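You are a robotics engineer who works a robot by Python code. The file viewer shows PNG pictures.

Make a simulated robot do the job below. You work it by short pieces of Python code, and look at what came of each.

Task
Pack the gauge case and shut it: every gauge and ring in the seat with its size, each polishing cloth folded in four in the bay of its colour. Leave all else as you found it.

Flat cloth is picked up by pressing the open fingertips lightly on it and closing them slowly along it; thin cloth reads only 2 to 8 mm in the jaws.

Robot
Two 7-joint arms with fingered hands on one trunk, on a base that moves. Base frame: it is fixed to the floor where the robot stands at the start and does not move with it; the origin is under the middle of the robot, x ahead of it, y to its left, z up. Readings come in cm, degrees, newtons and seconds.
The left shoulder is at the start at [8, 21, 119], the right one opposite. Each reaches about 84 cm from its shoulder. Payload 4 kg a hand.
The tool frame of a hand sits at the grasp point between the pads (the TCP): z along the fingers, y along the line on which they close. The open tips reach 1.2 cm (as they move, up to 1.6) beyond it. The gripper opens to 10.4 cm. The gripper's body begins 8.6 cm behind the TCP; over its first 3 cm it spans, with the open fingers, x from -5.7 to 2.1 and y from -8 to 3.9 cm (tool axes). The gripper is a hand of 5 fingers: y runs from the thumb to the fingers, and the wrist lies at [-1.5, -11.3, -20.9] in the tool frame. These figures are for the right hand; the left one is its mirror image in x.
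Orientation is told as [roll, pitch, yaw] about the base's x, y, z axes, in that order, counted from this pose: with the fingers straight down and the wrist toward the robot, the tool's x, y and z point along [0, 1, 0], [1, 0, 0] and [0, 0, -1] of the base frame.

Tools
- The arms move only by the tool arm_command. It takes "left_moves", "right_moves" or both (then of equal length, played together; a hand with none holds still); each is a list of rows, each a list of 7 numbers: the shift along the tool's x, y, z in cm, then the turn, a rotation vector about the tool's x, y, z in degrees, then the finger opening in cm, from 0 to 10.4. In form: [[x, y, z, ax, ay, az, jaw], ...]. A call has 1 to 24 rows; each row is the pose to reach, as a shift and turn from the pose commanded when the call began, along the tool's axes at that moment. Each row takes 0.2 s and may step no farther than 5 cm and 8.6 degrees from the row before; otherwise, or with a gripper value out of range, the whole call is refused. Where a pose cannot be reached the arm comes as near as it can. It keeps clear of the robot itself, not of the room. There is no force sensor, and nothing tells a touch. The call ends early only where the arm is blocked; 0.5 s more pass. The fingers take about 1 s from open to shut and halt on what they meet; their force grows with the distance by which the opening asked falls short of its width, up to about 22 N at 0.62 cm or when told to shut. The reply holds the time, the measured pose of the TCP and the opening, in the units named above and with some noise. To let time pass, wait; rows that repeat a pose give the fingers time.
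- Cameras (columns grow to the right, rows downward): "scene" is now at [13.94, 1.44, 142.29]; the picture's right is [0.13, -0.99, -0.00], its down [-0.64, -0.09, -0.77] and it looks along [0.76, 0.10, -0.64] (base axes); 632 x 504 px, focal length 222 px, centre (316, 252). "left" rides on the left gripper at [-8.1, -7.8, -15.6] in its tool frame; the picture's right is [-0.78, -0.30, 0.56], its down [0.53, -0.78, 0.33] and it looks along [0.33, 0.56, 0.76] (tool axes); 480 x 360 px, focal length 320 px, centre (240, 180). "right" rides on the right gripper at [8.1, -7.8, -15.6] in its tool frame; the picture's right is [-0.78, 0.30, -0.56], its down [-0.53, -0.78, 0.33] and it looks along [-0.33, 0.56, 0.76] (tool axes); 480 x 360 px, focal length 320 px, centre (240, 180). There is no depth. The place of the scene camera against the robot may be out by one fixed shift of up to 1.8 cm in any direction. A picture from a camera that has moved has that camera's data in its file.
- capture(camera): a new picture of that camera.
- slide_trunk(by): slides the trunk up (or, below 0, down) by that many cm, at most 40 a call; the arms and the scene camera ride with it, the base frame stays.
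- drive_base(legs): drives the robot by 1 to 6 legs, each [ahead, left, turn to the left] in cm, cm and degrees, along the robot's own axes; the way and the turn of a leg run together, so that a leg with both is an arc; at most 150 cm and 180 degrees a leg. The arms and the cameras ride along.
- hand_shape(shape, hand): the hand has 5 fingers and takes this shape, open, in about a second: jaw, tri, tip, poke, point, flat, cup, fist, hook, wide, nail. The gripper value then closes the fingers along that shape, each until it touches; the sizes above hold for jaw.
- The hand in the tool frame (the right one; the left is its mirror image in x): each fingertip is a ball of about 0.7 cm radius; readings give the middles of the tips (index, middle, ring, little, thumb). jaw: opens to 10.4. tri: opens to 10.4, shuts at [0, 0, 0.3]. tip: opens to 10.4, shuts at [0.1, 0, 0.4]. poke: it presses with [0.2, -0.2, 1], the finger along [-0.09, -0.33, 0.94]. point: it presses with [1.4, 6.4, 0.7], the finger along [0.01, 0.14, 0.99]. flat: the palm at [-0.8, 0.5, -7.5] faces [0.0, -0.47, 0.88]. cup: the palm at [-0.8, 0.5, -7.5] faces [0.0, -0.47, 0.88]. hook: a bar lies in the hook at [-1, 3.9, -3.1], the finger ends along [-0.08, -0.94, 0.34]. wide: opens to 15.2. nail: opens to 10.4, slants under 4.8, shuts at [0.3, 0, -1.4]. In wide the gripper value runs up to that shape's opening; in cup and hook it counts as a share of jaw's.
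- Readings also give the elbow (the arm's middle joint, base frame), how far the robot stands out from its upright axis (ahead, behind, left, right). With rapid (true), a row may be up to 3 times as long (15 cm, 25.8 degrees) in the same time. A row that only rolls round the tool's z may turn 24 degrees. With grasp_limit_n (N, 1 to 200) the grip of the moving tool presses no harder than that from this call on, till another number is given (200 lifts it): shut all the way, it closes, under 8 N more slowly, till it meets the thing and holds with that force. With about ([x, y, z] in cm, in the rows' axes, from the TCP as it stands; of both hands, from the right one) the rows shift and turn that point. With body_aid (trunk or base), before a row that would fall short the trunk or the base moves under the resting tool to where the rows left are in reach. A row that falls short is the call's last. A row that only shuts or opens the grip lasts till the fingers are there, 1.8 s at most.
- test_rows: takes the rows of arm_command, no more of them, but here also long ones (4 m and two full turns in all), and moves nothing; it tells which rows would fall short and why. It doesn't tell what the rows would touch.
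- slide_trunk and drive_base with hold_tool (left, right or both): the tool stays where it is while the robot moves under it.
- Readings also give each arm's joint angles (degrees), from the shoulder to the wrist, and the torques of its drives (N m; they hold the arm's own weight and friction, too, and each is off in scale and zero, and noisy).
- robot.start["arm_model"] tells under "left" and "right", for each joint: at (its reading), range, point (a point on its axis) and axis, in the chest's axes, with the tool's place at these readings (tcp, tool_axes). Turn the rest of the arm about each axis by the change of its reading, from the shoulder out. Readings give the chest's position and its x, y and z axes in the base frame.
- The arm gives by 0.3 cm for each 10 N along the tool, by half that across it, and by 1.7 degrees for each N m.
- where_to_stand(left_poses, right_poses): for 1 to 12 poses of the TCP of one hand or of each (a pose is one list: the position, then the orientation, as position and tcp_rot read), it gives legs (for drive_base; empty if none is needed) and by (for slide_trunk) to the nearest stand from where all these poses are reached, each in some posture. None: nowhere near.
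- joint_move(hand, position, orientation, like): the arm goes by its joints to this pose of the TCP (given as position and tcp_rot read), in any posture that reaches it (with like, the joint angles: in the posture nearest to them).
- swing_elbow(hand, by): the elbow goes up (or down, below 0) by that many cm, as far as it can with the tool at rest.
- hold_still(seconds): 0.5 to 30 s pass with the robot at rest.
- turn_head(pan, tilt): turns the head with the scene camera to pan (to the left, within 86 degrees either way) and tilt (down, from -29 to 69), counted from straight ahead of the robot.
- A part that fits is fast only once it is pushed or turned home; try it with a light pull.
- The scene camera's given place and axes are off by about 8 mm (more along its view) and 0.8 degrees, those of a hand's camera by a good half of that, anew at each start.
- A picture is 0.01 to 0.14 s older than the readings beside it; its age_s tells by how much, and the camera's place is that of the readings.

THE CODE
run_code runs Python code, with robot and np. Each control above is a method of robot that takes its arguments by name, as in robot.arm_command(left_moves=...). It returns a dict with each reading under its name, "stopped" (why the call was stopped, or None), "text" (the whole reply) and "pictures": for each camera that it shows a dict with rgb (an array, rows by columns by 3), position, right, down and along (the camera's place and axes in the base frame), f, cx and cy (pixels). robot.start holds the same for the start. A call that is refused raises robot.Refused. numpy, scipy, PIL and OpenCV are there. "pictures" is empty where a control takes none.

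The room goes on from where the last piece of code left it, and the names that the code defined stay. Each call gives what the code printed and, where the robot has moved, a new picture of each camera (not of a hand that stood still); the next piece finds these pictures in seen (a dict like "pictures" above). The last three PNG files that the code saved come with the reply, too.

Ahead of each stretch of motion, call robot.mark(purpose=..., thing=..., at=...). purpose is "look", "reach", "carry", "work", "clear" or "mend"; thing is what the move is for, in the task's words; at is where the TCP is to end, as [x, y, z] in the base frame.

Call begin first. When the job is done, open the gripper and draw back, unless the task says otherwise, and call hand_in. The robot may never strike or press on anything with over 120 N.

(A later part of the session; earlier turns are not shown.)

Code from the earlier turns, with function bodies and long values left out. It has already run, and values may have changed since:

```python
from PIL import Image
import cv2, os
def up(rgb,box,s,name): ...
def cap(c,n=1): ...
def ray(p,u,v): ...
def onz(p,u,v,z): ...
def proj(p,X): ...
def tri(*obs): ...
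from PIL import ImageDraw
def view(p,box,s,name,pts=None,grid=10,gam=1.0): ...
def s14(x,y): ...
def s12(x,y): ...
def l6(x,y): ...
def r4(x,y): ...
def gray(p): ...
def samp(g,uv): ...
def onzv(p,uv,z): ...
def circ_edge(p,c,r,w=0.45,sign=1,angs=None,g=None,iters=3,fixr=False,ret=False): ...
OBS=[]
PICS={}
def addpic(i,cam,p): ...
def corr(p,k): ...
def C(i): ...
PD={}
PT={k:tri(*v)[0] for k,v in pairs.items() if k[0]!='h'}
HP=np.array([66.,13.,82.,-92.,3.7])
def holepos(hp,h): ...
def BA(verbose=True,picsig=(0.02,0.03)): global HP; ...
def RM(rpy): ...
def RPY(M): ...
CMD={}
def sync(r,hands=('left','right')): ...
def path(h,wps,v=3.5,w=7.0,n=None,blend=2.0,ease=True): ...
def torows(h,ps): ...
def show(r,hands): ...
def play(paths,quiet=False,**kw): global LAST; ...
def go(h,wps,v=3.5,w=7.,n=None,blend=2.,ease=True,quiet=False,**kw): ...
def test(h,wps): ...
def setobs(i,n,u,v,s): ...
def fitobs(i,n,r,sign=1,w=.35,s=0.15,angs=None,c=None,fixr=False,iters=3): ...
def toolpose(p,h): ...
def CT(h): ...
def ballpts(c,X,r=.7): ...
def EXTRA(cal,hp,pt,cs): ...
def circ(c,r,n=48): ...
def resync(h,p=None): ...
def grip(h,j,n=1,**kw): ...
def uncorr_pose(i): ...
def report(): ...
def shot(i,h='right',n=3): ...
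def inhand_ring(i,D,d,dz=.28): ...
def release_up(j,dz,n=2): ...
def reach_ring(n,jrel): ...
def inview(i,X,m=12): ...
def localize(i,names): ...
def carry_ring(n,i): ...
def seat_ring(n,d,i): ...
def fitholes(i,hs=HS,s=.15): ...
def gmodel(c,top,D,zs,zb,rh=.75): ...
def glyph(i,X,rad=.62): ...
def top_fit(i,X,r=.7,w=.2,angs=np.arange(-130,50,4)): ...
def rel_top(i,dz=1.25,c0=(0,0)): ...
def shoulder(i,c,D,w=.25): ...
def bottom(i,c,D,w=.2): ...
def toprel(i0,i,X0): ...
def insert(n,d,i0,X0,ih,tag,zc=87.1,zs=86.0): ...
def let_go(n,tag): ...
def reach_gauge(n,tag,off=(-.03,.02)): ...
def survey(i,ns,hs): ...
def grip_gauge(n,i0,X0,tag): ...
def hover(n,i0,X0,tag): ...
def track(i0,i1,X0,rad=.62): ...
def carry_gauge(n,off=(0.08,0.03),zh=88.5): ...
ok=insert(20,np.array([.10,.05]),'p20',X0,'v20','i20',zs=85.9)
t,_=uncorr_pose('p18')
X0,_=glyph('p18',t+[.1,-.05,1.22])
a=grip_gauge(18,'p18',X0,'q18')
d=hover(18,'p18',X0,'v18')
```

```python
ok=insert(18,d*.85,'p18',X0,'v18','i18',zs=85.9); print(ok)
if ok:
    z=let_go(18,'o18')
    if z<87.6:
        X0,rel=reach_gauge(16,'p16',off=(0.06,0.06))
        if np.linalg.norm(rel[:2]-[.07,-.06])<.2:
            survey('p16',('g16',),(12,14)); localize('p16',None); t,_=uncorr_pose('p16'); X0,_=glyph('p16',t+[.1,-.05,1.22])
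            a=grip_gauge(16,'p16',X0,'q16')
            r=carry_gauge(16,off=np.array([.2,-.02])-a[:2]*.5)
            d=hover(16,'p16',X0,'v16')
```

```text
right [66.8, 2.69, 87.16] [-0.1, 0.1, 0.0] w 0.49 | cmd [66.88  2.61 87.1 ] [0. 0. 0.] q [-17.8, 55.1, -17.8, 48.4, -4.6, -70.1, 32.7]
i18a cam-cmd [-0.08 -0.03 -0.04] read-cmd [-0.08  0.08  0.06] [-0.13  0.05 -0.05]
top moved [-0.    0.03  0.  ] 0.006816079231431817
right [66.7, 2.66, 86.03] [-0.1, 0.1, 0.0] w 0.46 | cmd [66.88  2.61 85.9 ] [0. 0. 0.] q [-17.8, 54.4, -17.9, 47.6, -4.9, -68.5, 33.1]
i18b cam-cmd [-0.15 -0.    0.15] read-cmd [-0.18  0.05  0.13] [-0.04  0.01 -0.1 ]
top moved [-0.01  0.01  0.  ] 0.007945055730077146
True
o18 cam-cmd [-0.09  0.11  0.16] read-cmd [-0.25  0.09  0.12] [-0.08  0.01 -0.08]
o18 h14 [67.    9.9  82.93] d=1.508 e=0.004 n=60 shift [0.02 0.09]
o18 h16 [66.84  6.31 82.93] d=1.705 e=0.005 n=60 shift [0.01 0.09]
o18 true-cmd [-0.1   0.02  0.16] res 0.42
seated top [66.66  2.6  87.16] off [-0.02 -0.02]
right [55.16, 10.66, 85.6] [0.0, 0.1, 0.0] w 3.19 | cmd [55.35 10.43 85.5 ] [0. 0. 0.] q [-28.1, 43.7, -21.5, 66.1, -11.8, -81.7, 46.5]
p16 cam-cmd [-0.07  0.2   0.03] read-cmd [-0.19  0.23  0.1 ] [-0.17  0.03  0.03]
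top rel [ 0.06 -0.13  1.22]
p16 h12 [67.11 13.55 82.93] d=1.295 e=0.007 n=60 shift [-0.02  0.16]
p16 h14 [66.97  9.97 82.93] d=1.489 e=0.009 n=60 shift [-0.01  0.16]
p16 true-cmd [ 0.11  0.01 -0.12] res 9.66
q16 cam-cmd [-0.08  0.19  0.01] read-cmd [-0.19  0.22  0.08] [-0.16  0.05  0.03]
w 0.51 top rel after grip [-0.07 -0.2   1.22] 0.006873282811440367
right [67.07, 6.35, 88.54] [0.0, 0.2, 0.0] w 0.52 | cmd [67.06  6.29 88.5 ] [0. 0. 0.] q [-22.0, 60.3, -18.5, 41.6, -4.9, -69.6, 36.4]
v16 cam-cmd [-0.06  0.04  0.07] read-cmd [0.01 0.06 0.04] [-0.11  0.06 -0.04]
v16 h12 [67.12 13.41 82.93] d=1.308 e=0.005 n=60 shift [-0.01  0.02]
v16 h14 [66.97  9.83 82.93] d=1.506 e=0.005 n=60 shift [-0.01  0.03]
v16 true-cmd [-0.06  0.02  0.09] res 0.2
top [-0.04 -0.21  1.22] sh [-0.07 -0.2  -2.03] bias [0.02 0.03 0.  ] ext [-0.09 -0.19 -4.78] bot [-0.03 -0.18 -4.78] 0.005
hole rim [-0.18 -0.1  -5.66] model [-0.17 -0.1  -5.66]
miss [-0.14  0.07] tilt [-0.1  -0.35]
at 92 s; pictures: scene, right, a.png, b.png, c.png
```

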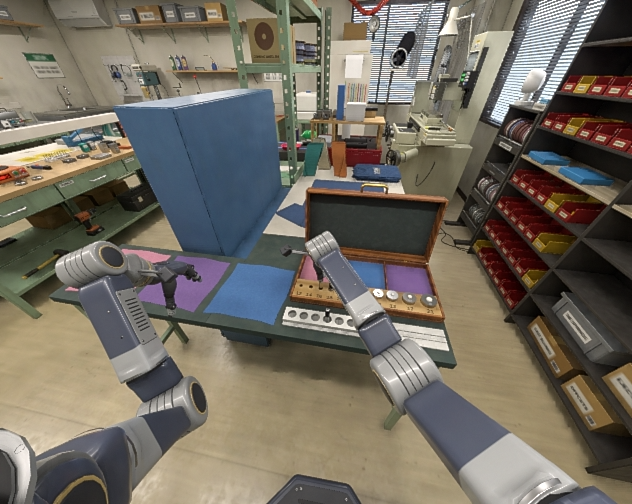

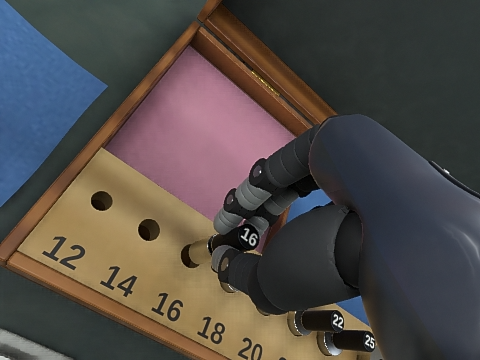

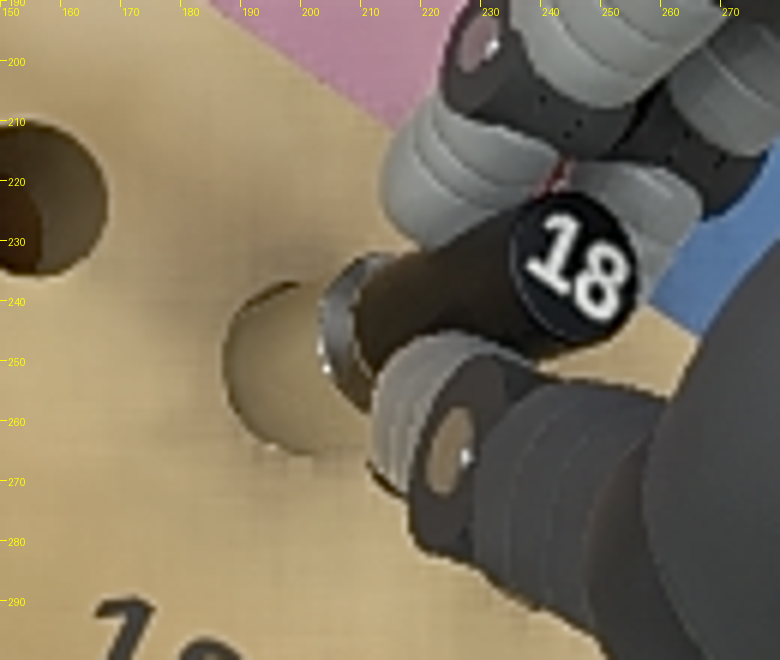

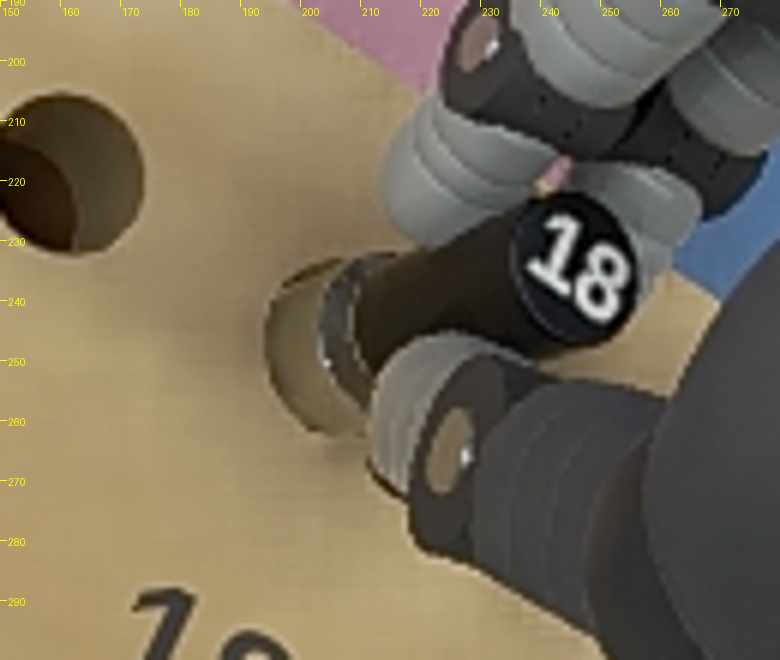

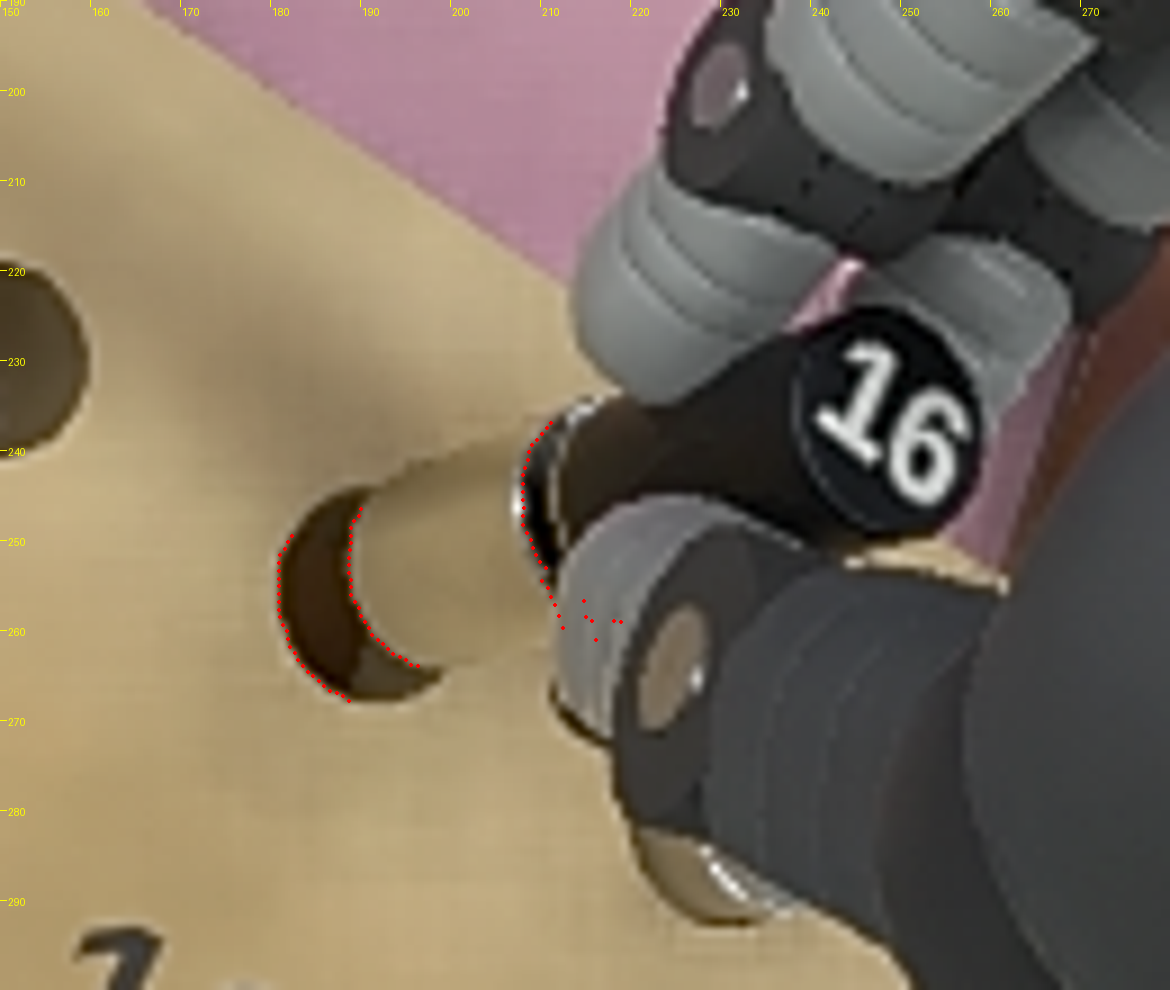

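```python
OBS[:]=[o for o in OBS if not(o[0] in('p16','p20','p18','p22') and o[1]=='g'+o[0][1:])]
print(test('right',[([64,12.9,89.7],None,0),([67.3,13.4,88.5],None,0),([67.3,13.4,85.9],None,0),([67.3,13.4,90.2],None,0)]))
ok=insert(16,np.array([-.12,.07]),'p16',X0,'v16','i16',zs=85.9); print(ok)
if ok:
    z=let_go(16,'o16')
    if z<87.6:
        X0,rel=reach_gauge(14,'p14',off=(0.08,0.08))
        if np.linalg.norm(rel[:2]-[.03,-.08])<.2:
            a=grip_gauge(14,'p14',X0,'q14')
            r=carry_gauge(14,off=np.array([.12,0])-a[:2]*.7)
            d=hover(14,'p14',X0,'v14')
```

```text
every row is in reach
right fingertips at the last pose, as now bent (base frame): [[67.8, 14.3, 89.9], [68.0, 12.4, 89.9], [66.7, 10.9, 96.8], [66.5, 9.7, 97.4], [65.8, 13.5, 90.0]]
right [66.69, 6.36, 87.19] [0.0, 0.1, 0.0] w 0.52 | cmd [66.94  6.36 87.1 ] [0. 0. 0.] q [-22.2, 59.1, -18.7, 41.0, -5.4, -67.9, 37.1]
i16a cam-cmd [-0.03  0.13  0.2 ] read-cmd [-0.25 -0.    0.09] [-0.19 -0.04  0.04]
top moved [-0.   -0.01  0.  ] 0.010441557702594419
right [66.69, 6.46, 85.99] [-0.1, 0.1, 0.0] w 0.49 | cmd [66.94  6.36 85.9 ] [0. 0. 0.] q [-22.3, 58.5, -18.8, 39.8, -5.7, -66.3, 37.7]
i16b cam-cmd [-0.15  0.13  0.13] read-cmd [-0.25  0.1   0.09] [-0.09  0.07  0.11]
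top moved [-0.01 -0.04  0.  ] 0.0049863095209179776
True
o16 cam-cmd [0.02 0.1  0.08] read-cmd [-0.13  0.2   0.01] [-0.11  0.04  0.04]
o16 h12 [67.22 13.48 82.93] d=1.299 e=0.004 n=60 shift [0.09 0.08]
o16 h14 [67.08  9.9  82.93] d=1.501 e=0.004 n=60 shift [0.1 0.1]
o16 true-cmd [-0.09  0.02  0.12] res 0.5
seated top [66.82  6.2  87.1 ] off [-0.01 -0.01]
right [54.43, -8.43, 85.55] [0.0, 0.1, 0.0] w 3.31 | cmd [54.61 -8.5  85.5 ] [0. 0. 0.] q [-4.5, 25.9, -17.1, 92.5, -5.9, -82.8, 21.3]
p14 cam-cmd [-0.05  0.02  0.13] read-cmd [-0.18  0.07  0.05] [-0.1   0.03  0.07]
top rel [ 0.02 -0.23  1.22]
q14 cam-cmd [-0.04  0.04  0.13] read-cmd [-0.17  0.08  0.05] [-0.1   0.02  0.09]
w 0.5 top rel after grip [-0.08 -0.25  1.22] 0.030252769113998768
right [66.91, 9.95, 88.55] [0.0, 0.1, 0.0] w 0.45 | cmd [67.16  9.98 88.5 ] [0. 0. 0.] q [-26.5, 64.9, -18.8, 32.9, -5.9, -66.9, 40.2]
v14 cam-cmd [-0.15  0.01  0.12] read-cmd [-0.25 -0.03  0.05] [-0.1   0.06  0.02]
v14 h12 [67.14 13.5  82.93] d=1.307 e=0.005 n=60 shift [0.01 0.1 ]
v14 true-cmd [-0.17 -0.09  0.13] res 0.11
top [-0.07 -0.27  1.22] sh [-0.08 -0.22 -2.03] bias [0.01 0.15 0.  ] ext [-0.1  -0.18 -4.78] bot [-0.1  -0.04 -4.78] 0.005
hole rim [-0.01 -0.09 -5.7 ] model [-0.01 -0.09 -5.7 ]
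miss [ 0.09 -0.05] tilt [ 0.26 -2.19]
at 105 s; pictures: scene, right, a.png, b.png, c.png
```

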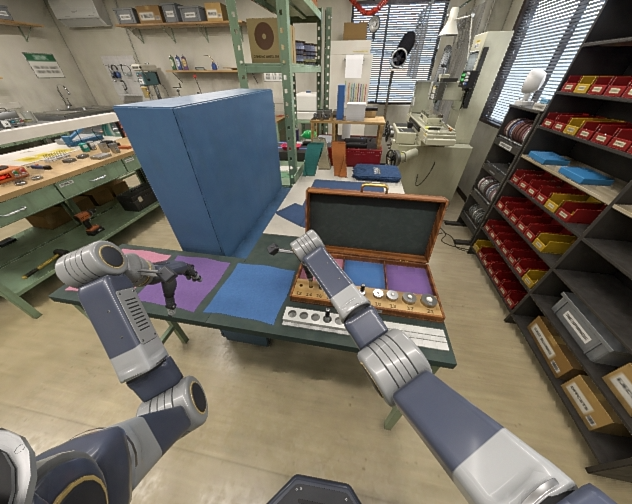

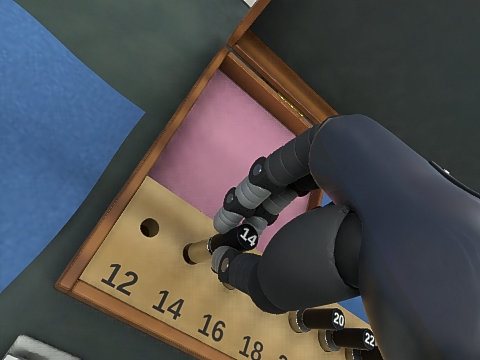

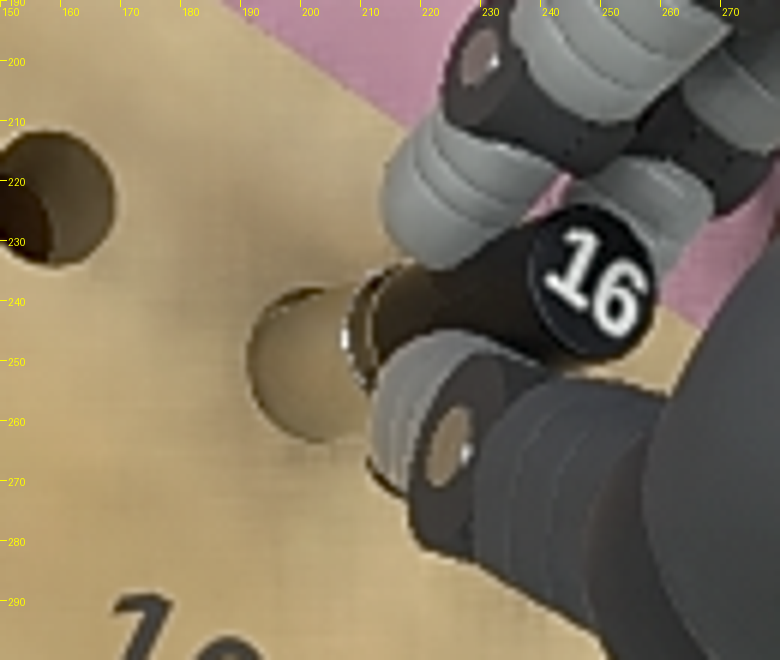

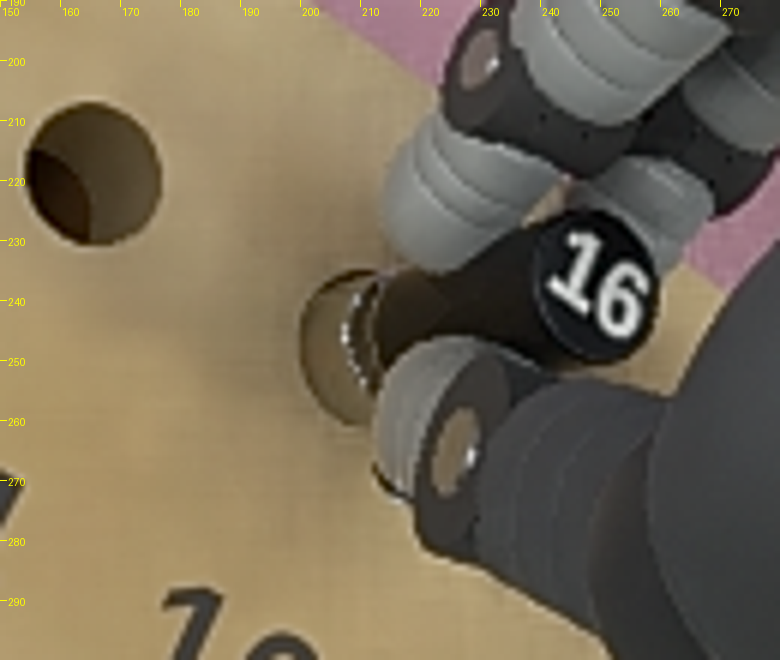

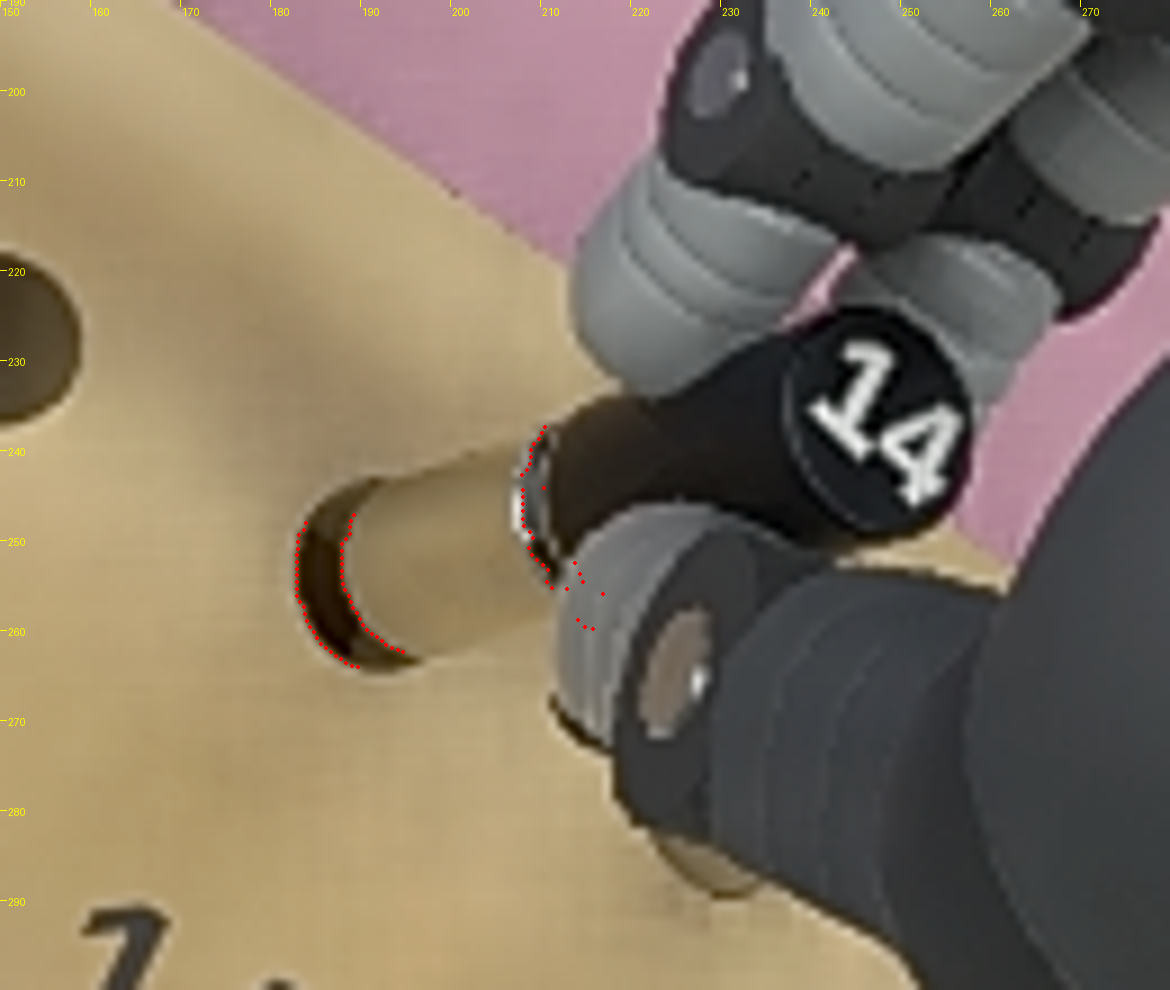

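```python
ok=insert(14,np.array([.07,-.04]),'p14',X0,'v14','i14',zs=85.9); print(ok)
if ok:
    z=let_go(14,'o14')
    if z<87.6:
        X0,rel=reach_gauge(12,'p12',off=(0.08,0.1))
        if np.linalg.norm(rel[:2]-[.03,-.1])<.22:
            a=grip_gauge(12,'p12',X0,'q12')
            r=carry_gauge(12,off=np.array([.17,0])-a[:2]*.5)
            d=hover(12,'p12',X0,'v12')
```

```text
right [67.0, 9.96, 87.29] [-0.1, 0.2, 0.0] w 0.44 | cmd [67.23  9.94 87.1 ] [0. 0. 0.] q [-26.7, 64.5, -18.9, 31.0, -6.2, -64.7, 40.8]
i14a cam-cmd [-0.2  -0.1   0.09] read-cmd [-0.23  0.02  0.19] [-0.15  0.12  0.06]
top moved [ 0.01 -0.02  0.  ] 0.0558964246848932
right [67.13, 9.92, 85.92] [-0.1, 0.2, 0.0] w 0.44 | cmd [67.23  9.94 85.9 ] [0. 0. 0.] q [-26.9, 64.0, -19.0, 29.4, -6.5, -62.7, 41.5]
i14b cam-cmd [-0.07  0.04 -0.11] read-cmd [-0.1  -0.02  0.02] [-0.07  0.09 -0.01]
top moved [ 0.02 -0.02  0.  ] 0.07281280943748442
True
o14 cam-cmd [-0.06 -0.13  0.1 ] read-cmd [-0.19  0.06  0.06] [-0.16  0.14  0.06]
o14 h12 [67.19 13.38 82.93] d=1.305 e=0.005 n=60 shift [ 0.06 -0.02]
o14 true-cmd [-0.1  -0.12  0.08] res 0.05
seated top [67.01  9.83 87.18] off [0.02 0.02]
right [54.87, 2.87, 85.61] [-0.1, 0.1, 0.0] w 3.11 | cmd [55.11  2.85 85.5 ] [0. 0. 0.] q [-18.7, 35.1, -20.6, 79.6, -10.6, -83.3, 37.3]
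p12 cam-cmd [-0.1   0.01  0.08] read-cmd [-0.24  0.02  0.11] [-0.12  0.04 -0.01]
top rel [ 0.05 -0.01  1.22]
q12 cam-cmd [-0.07  0.06  0.1 ] read-cmd [-0.22  0.06  0.12] [-0.08  0.03  0.01]
w 0.46 top rel after grip [0.08 0.02 1.22] 0.008738519175504635
right [66.94, 13.36, 88.55] [0.0, 0.2, 0.0] w 0.35 | cmd [67.26 13.39 88.5 ] [0. 0. 0.] q [-31.3, 71.2, -19.1, 20.3, -6.6, -62.0, 43.9]
v12 cam-cmd [-0.17 -0.1   0.07] read-cmd [-0.32 -0.03  0.05] [-0.05  0.12  0.03]
top [0.17 0.   1.22] sh [ 0.17  0.03 -2.03] bias [-0.01 -0.    0.  ] ext [ 0.18  0.06 -4.78] bot [-0.08  0.04 -4.78] 0.005
hole rim [ 0.03  0.12 -5.64] model [ 0.04  0.11 -5.64]
miss [0.12 0.07] tilt [ 2.42 -0.39]
at 116 s; pictures: scene, right, a.png, b.png, c.png
```

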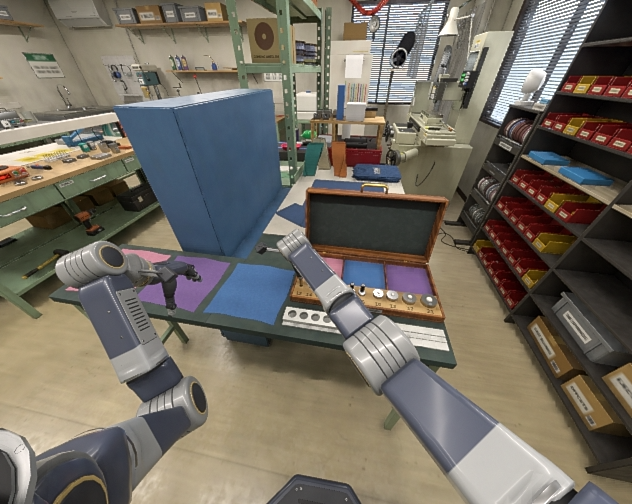

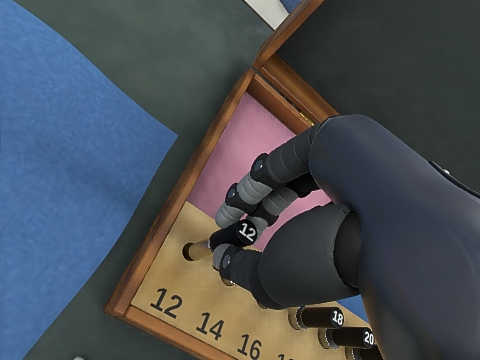

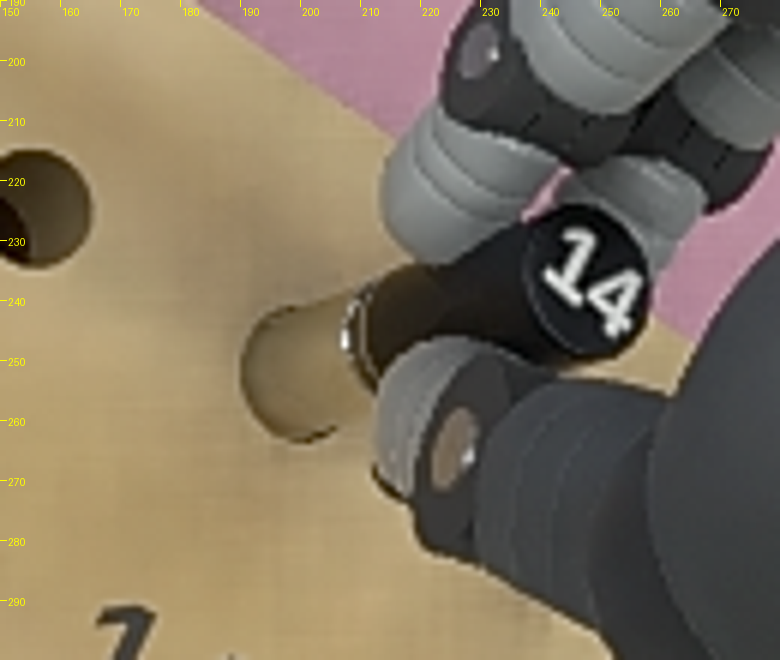

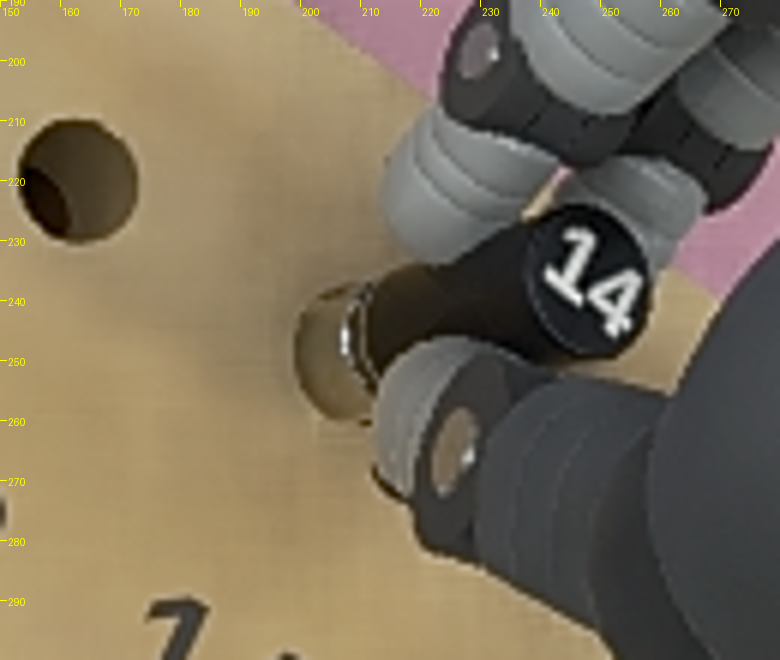

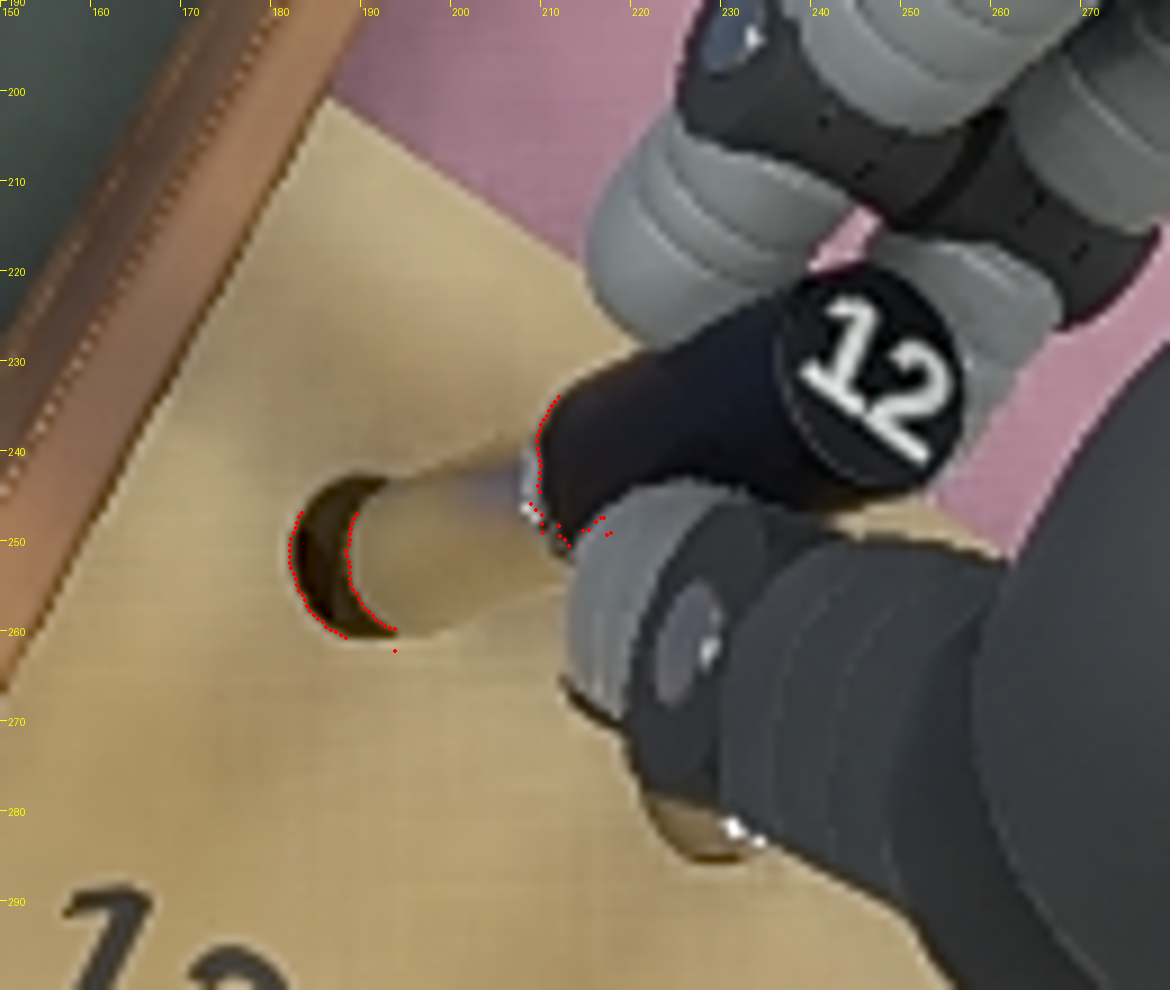

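```python
a,_=toprel('p12','v12',X0); x,y=CMD['right'][0][:2]+[.115,.07]; M=CMD['right'][1]
r=play({'right':[(np.array([x,y,z]),M,0) for z in (88.25,87.95,87.6,87.3,87.1)]}); shot('i12a'); b,e=toprel('p12','i12a',X0); print(b-a,e)
view(PICS['i12a'][1],(150,190,280,300),6,'a.png',gam=.75)
if np.linalg.norm(b-a)<.16:
    r=go('right',[([x-.08,y,85.9],None,0)],v=.6,ease=False); shot('i12b'); b,e=toprel('p12','i12b',X0); print(b-a,e)
    view(PICS['i12b'][1],(150,190,280,300),6,'b.png',gam=.75)
    if np.linalg.norm(b-a)<.25: z=let_go(12,'o12'); view(PICS['o12'][1],(150,190,280,300),6,'c.png',gam=.75)
```

```text
right [67.23, 13.56, 87.13] [0.0, 0.1, 0.0] w 0.36 | cmd [67.38 13.46 87.1 ] [0. 0. 0.] q [-32.0, 71.9, -19.2, 16.0, -6.9, -58.7, 45.0]
i12a cam-cmd [-0.08  0.02  0.05] read-cmd [-0.15  0.1   0.03] [-0.05  0.1   0.04]
[0.03 0.01 0.  ] 0.03827956902394172
right [67.04, 13.41, 85.99] [-0.1, 0.2, 0.0] w 0.34 | cmd [67.3  13.46 85.9 ] [0. 0. 0.] q [-32.0, 71.0, -19.3, 15.4, -7.2, -57.3, 45.6]
i12b cam-cmd [-0.13 -0.13  0.06] read-cmd [-0.26 -0.05  0.09] [-0.13  0.04 -0.01]
[-0.01 -0.03 -0.  ] 0.019059184063370455
o12 cam-cmd [-0.11 -0.13  0.11] read-cmd [-0.2  -0.07  0.08] [-0.1   0.01 -0.02]
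o12 true-cmd [-0.11 -0.13  0.11] res None
seated top [67.09 13.35 87.16] off [-0.05 -0.04]
at 120 s; pictures: scene, right, a.png, b.png, c.png
```

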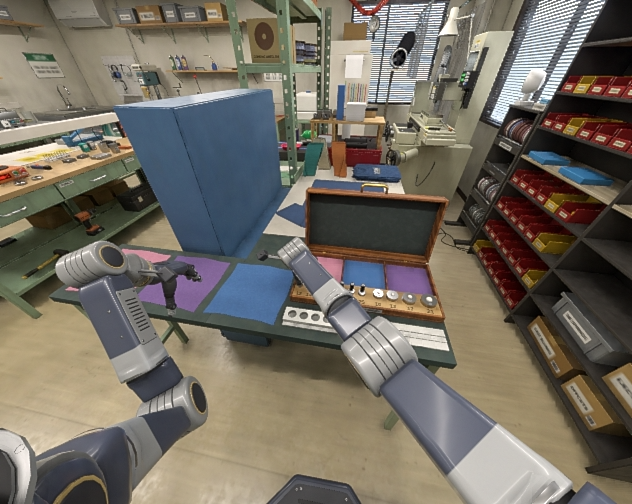

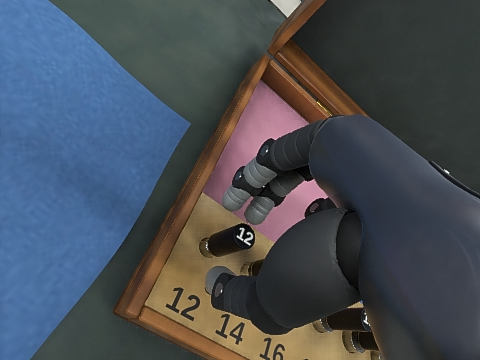

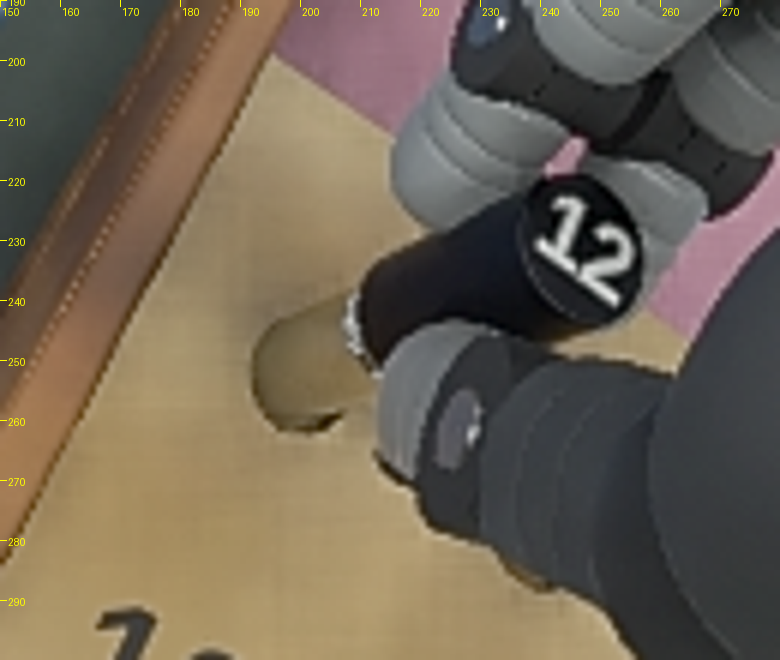

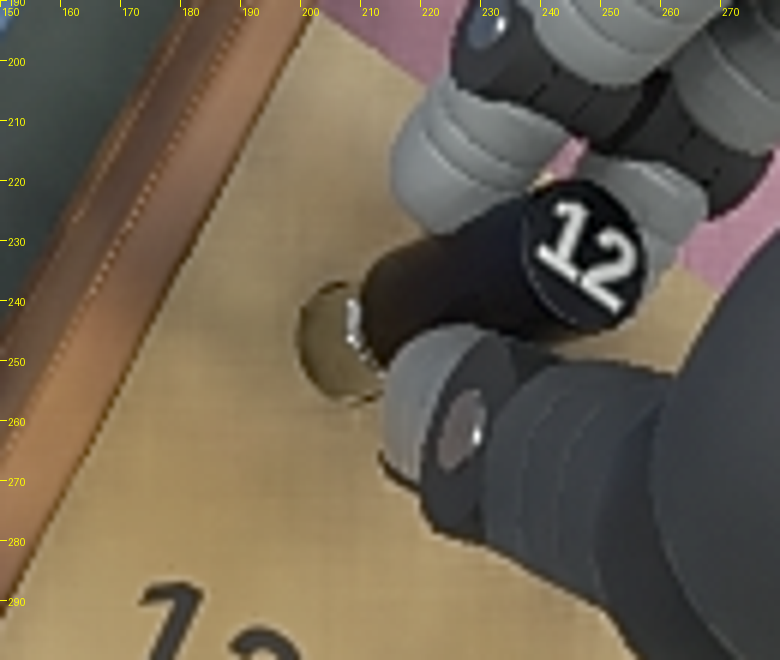

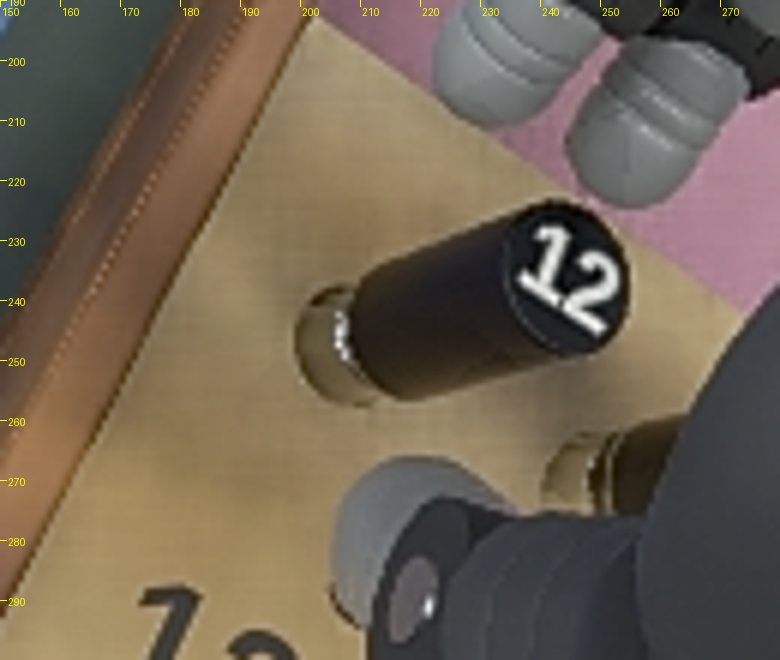

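```python
def cmask(rgb,col):
    hsv=cv2.cvtColor(rgb,cv2.COLOR_RGB2HSV).astype(int); h,s,v=hsv[...,0],hsv[...,1],hsv[...,2]
    if col=='blue': return (h>98)&(h<118)&(s>85)&(v>60)
    if col=='purple': return (h>122)&(h<148)&(s>55)&(v>55)
    if col=='pink': return ((h>158)|(h<2))&(s>45)&(s<150)&(v>90)
addpic('s1','scene',cap('scene',5)); PD['s1']=np.zeros(6)
view(PICS['s1'][1],(40,235,310,345),5,'a.png')
view(PICS['l1'][1],(100,0,480,340),3.5,'b.png',grid=20)
ims=[]
for i in('p20','v12','o12','v14','v16','v18'):
    q=proj(C(i),PT['blueFR']); b=(int(q[0])-20,int(q[1])-20,int(q[0])+20,int(q[1])+20); view(PICS[i][1],b,10,'t.png',pts=[q]); ims.append(np.array(Image.open('t.png'))); print(i,q)
Image.fromarray(np.vstack([np.hstack(ims[:3]),np.hstack(ims[3:])])).save('c.png')
```

```text
p20 [244.32  49.13]
v12 [178.58 136.16]
o12 [190.88 124.2 ]
v14 [145.53 112.78]
v16 [107.5   86.23]
v18 [66.82 54.74]
at 120 s; pictures: b.png, t.png, c.png
```

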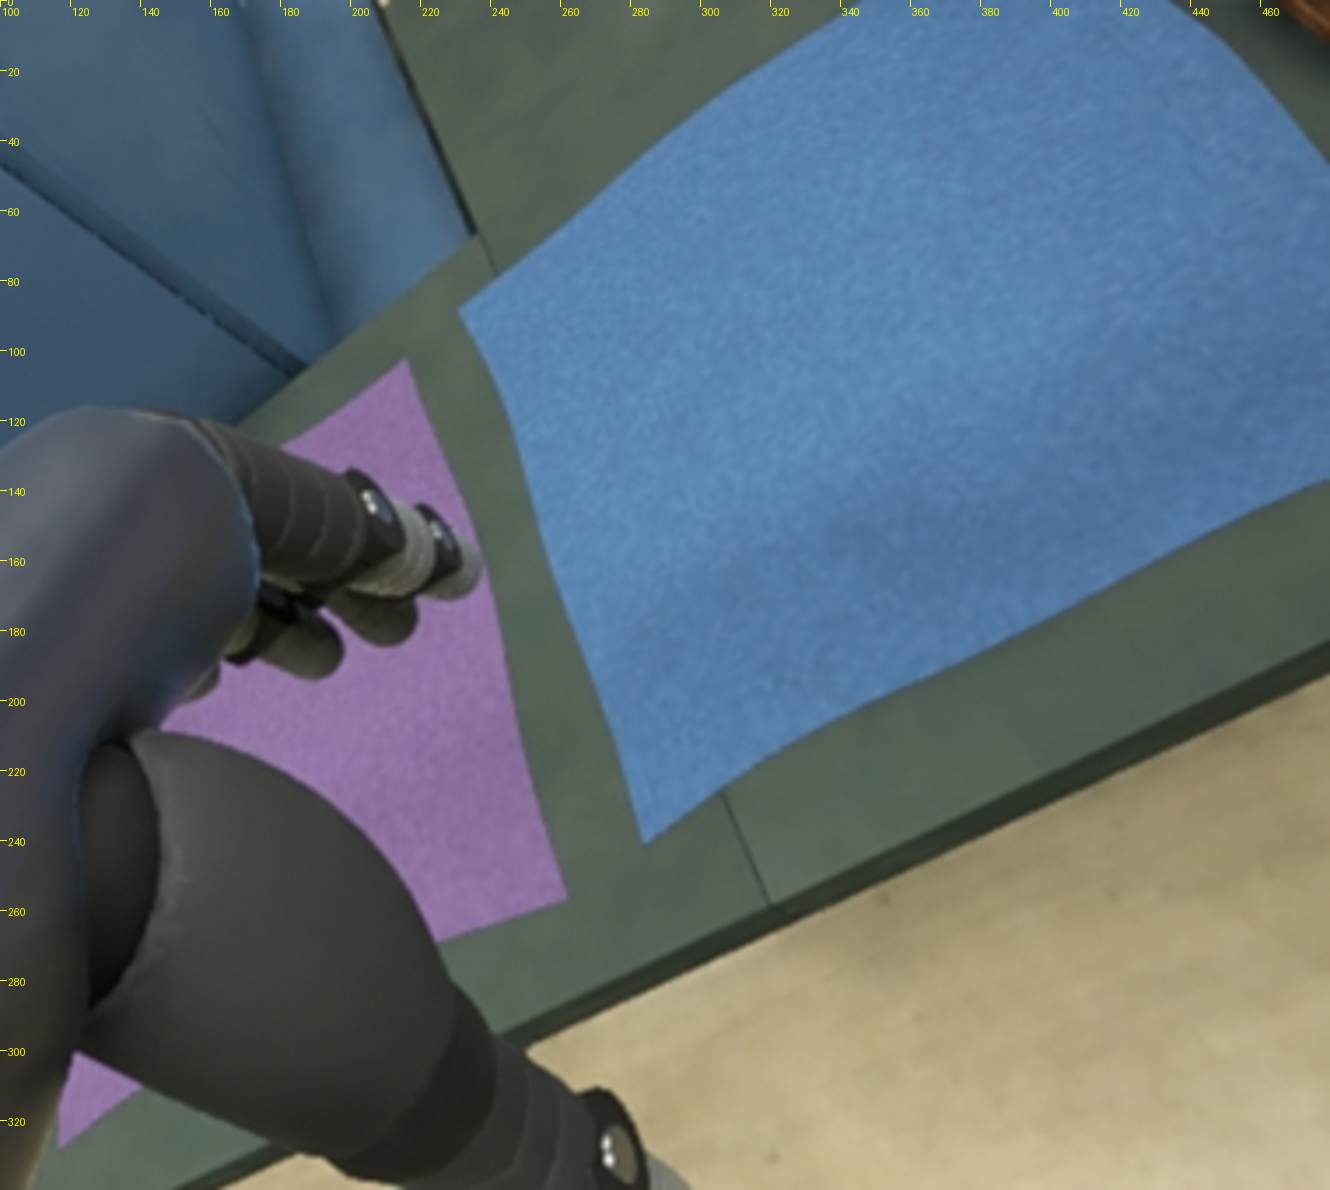

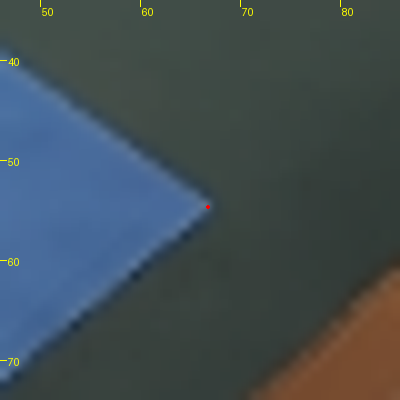

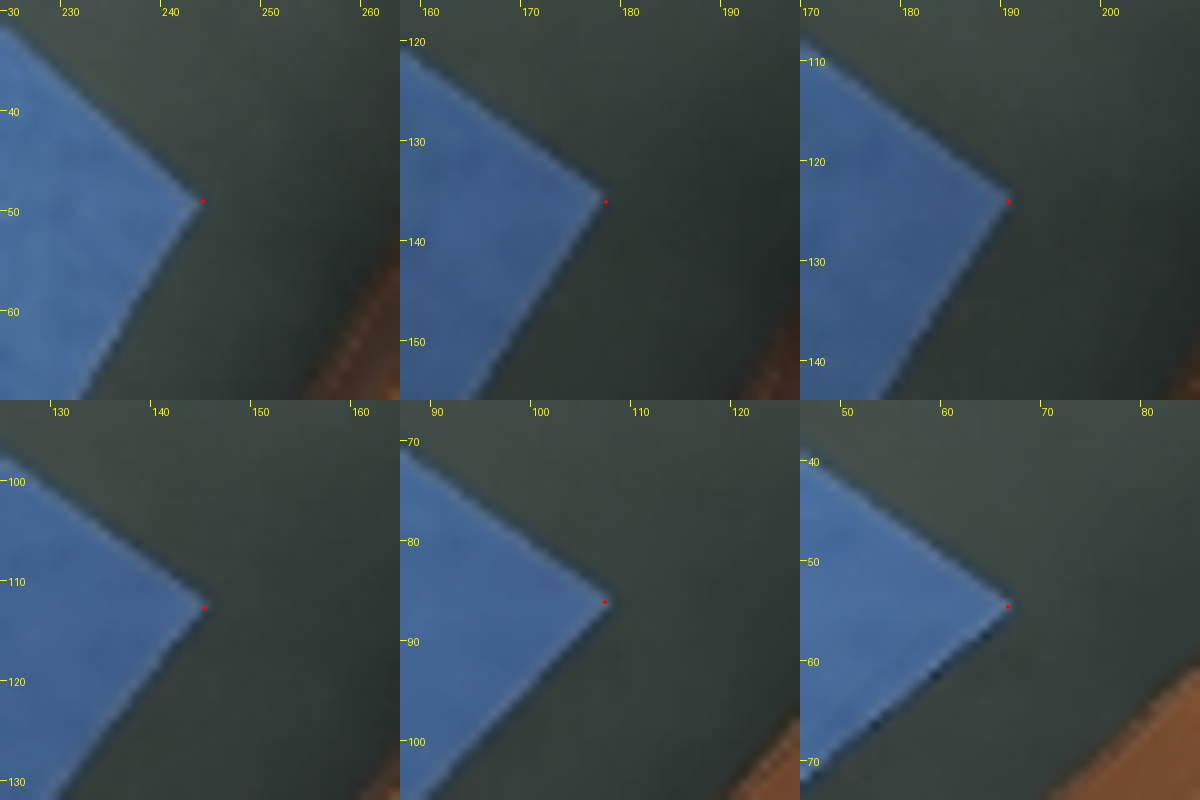

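```python
for i,uv in(('p20',(244.2,49.1)),('v14',(145.7,112.6)),('v16',(108.0,86.2)),('v18',(67.3,54.5))): setobs(i,'blueFR',*uv,.4)
for i,uv in(('v12',(178.5,135.7)),('o12',(191.0,123.8))):
    setobs(i,'blueFR',*uv,.4)
o=circ_edge(C('v12'),holepos(HP,12),.65,w=.18,angs=np.arange(85,190,4),fixr=True); setobs('v12','h12',*proj(C('v12'),o[0]),.3)
OBS[:]=[o for o in OBS if not(o[0]=='p20' and o[1] in('blueNR',))]
s=BA(picsig=(0.08,0.04))
def rect(p,xr,yr,z,s=12):
    xs=np.arange(xr[1],xr[0],-1/s); ys=np.arange(yr[1],yr[0],-1/s); X,Y=np.meshgrid(xs,ys,indexing='ij')
    W=np.stack([X,Y,np.full_like(X,z)],-1); uv=proj(p,W); behind=((W-p['position'])@p['along'])<1
    uv[behind]=-10
    return cv2.remap(p['rgb'],(uv[...,0]-.5).astype(np.float32),(uv[...,1]-.5).astype(np.float32),cv2.INTER_CUBIC)
def topview(p,xr,yr,z,name,s=12,pts=(),step=5):
    im=Image.fromarray(rect(p,xr,yr,z,s)); d=ImageDraw.Draw(im,'RGBA')
    for x in range(int(np.ceil(xr[0]/step))*step,int(xr[1])+1,step):
        v=(xr[1]-x)*s; d.line([0,v,im.width,v],fill=(255,255,255,60)); d.text((2,v),str(x),fill='yellow')
    for y in range(int(np.ceil(yr[0]/step))*step,int(yr[1])+1,step):
        u=(yr[1]-y)*s; d.line([u,0,u,im.height],fill=(255,255,255,60)); d.text((u+2,2),str(y),fill='yellow')
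    for q in pts:
        u=(yr[1]-q[1])*s;v=(xr[1]-q[0])*s; d.ellipse([u-3,v-3,u+3,v+3],fill='red')
    if name: im.save(name)
    return im
topview(C('s1'),(42,100),(-40,110),80.4,'a.png',s=10)
topview(C('l1'),(42,90),(10,75),80.4,'b.png',s=16)
view(PICS['p20'][1],(70,240,130,290),14,'c.png',pts=[proj(C('p20'),PT['blueNR'])])
```

```text
cost 46.57077271001292 n 648
scene [ 0.66 -0.12 -0.74  0.95  0.05  0.06] +- [0.36 0.38 0.21 0.27 0.25 0.13]
left [-0.28  0.03  0.2   0.22  0.12  0.22] +- [0.17 0.15 0.18 0.17 0.2  0.18]
right [ 0.2  -0.05  0.29 -0.3   0.07 -0.2 ] +- [0.05 0.05 0.16 0.11 0.1  0.07]
HP [ 67.16  13.44  82.89 -92.42   3.6 ] +- [0.09 0.07 0.13 0.07 0.  ]
blockFR [ 60.37 -32.93  83.1 ] [0.11 0.15 0.28]
blueFR [76.86 17.9  80.3 ] [0.11 0.07 0.15]
blueNR [51.72 19.64 80.3 ] [0.12 0.09 0.16]
divB [ 85.11 -18.    82.37] [0.32 0.09 0.26]
g12 [54.99  2.82 86.8 ] [0.09 0.07 0.14]
g14 [54.53 -8.57 86.81] [0.09 0.07 0.13]
g16 [55.31 10.41 86.8 ] [0.09 0.07 0.14]
g18 [54.85 -0.98 86.81] [0.09 0.07 0.13]
g20 [55.47 14.21 86.81] [0.1  0.07 0.14]
g22 [54.69 -4.75 86.8 ] [0.1  0.07 0.14]
g25 [55.16  6.62 86.8 ] [0.09 0.08 0.14]
p10 [ 66.01 -13.51  84.69] [0.09 0.07 0.13]
p13 [ 65.81 -18.3   84.69] [0.09 0.07 0.13]
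p17 [ 65.56 -23.77  84.71] [0.1  0.08 0.14]
p21 [ 65.31 -29.96  84.7 ] [0.11 0.09 0.14]
purBL [ 84.13 -18.43  81.71] [0.31 0.09 0.27]
r10 [ 53.85 -25.22  82.58] [0.09 0.08 0.14]
r13 [ 54.33 -13.64  82.57] [0.09 0.07 0.14]
r17 [ 53.61 -30.39  82.57] [0.1  0.09 0.15]
r21 [ 54.09 -19.44  82.55] [0.09 0.08 0.14]
rackFLtop [57.99 16.75 81.95] [0.1  0.08 0.15]
rackFRtop [ 56.75 -11.04  81.94] [0.1  0.07 0.15]
rackNLtop [53.22 16.89 81.93] [0.09 0.08 0.15]
rackNR [ 50.61 -33.35  79.74] [0.17 0.26 0.5 ]
rackNRtop [ 52.09 -10.8   81.93] [0.09 0.07 0.15]
at 120 s; pictures: a.png, b.png, c.png
```

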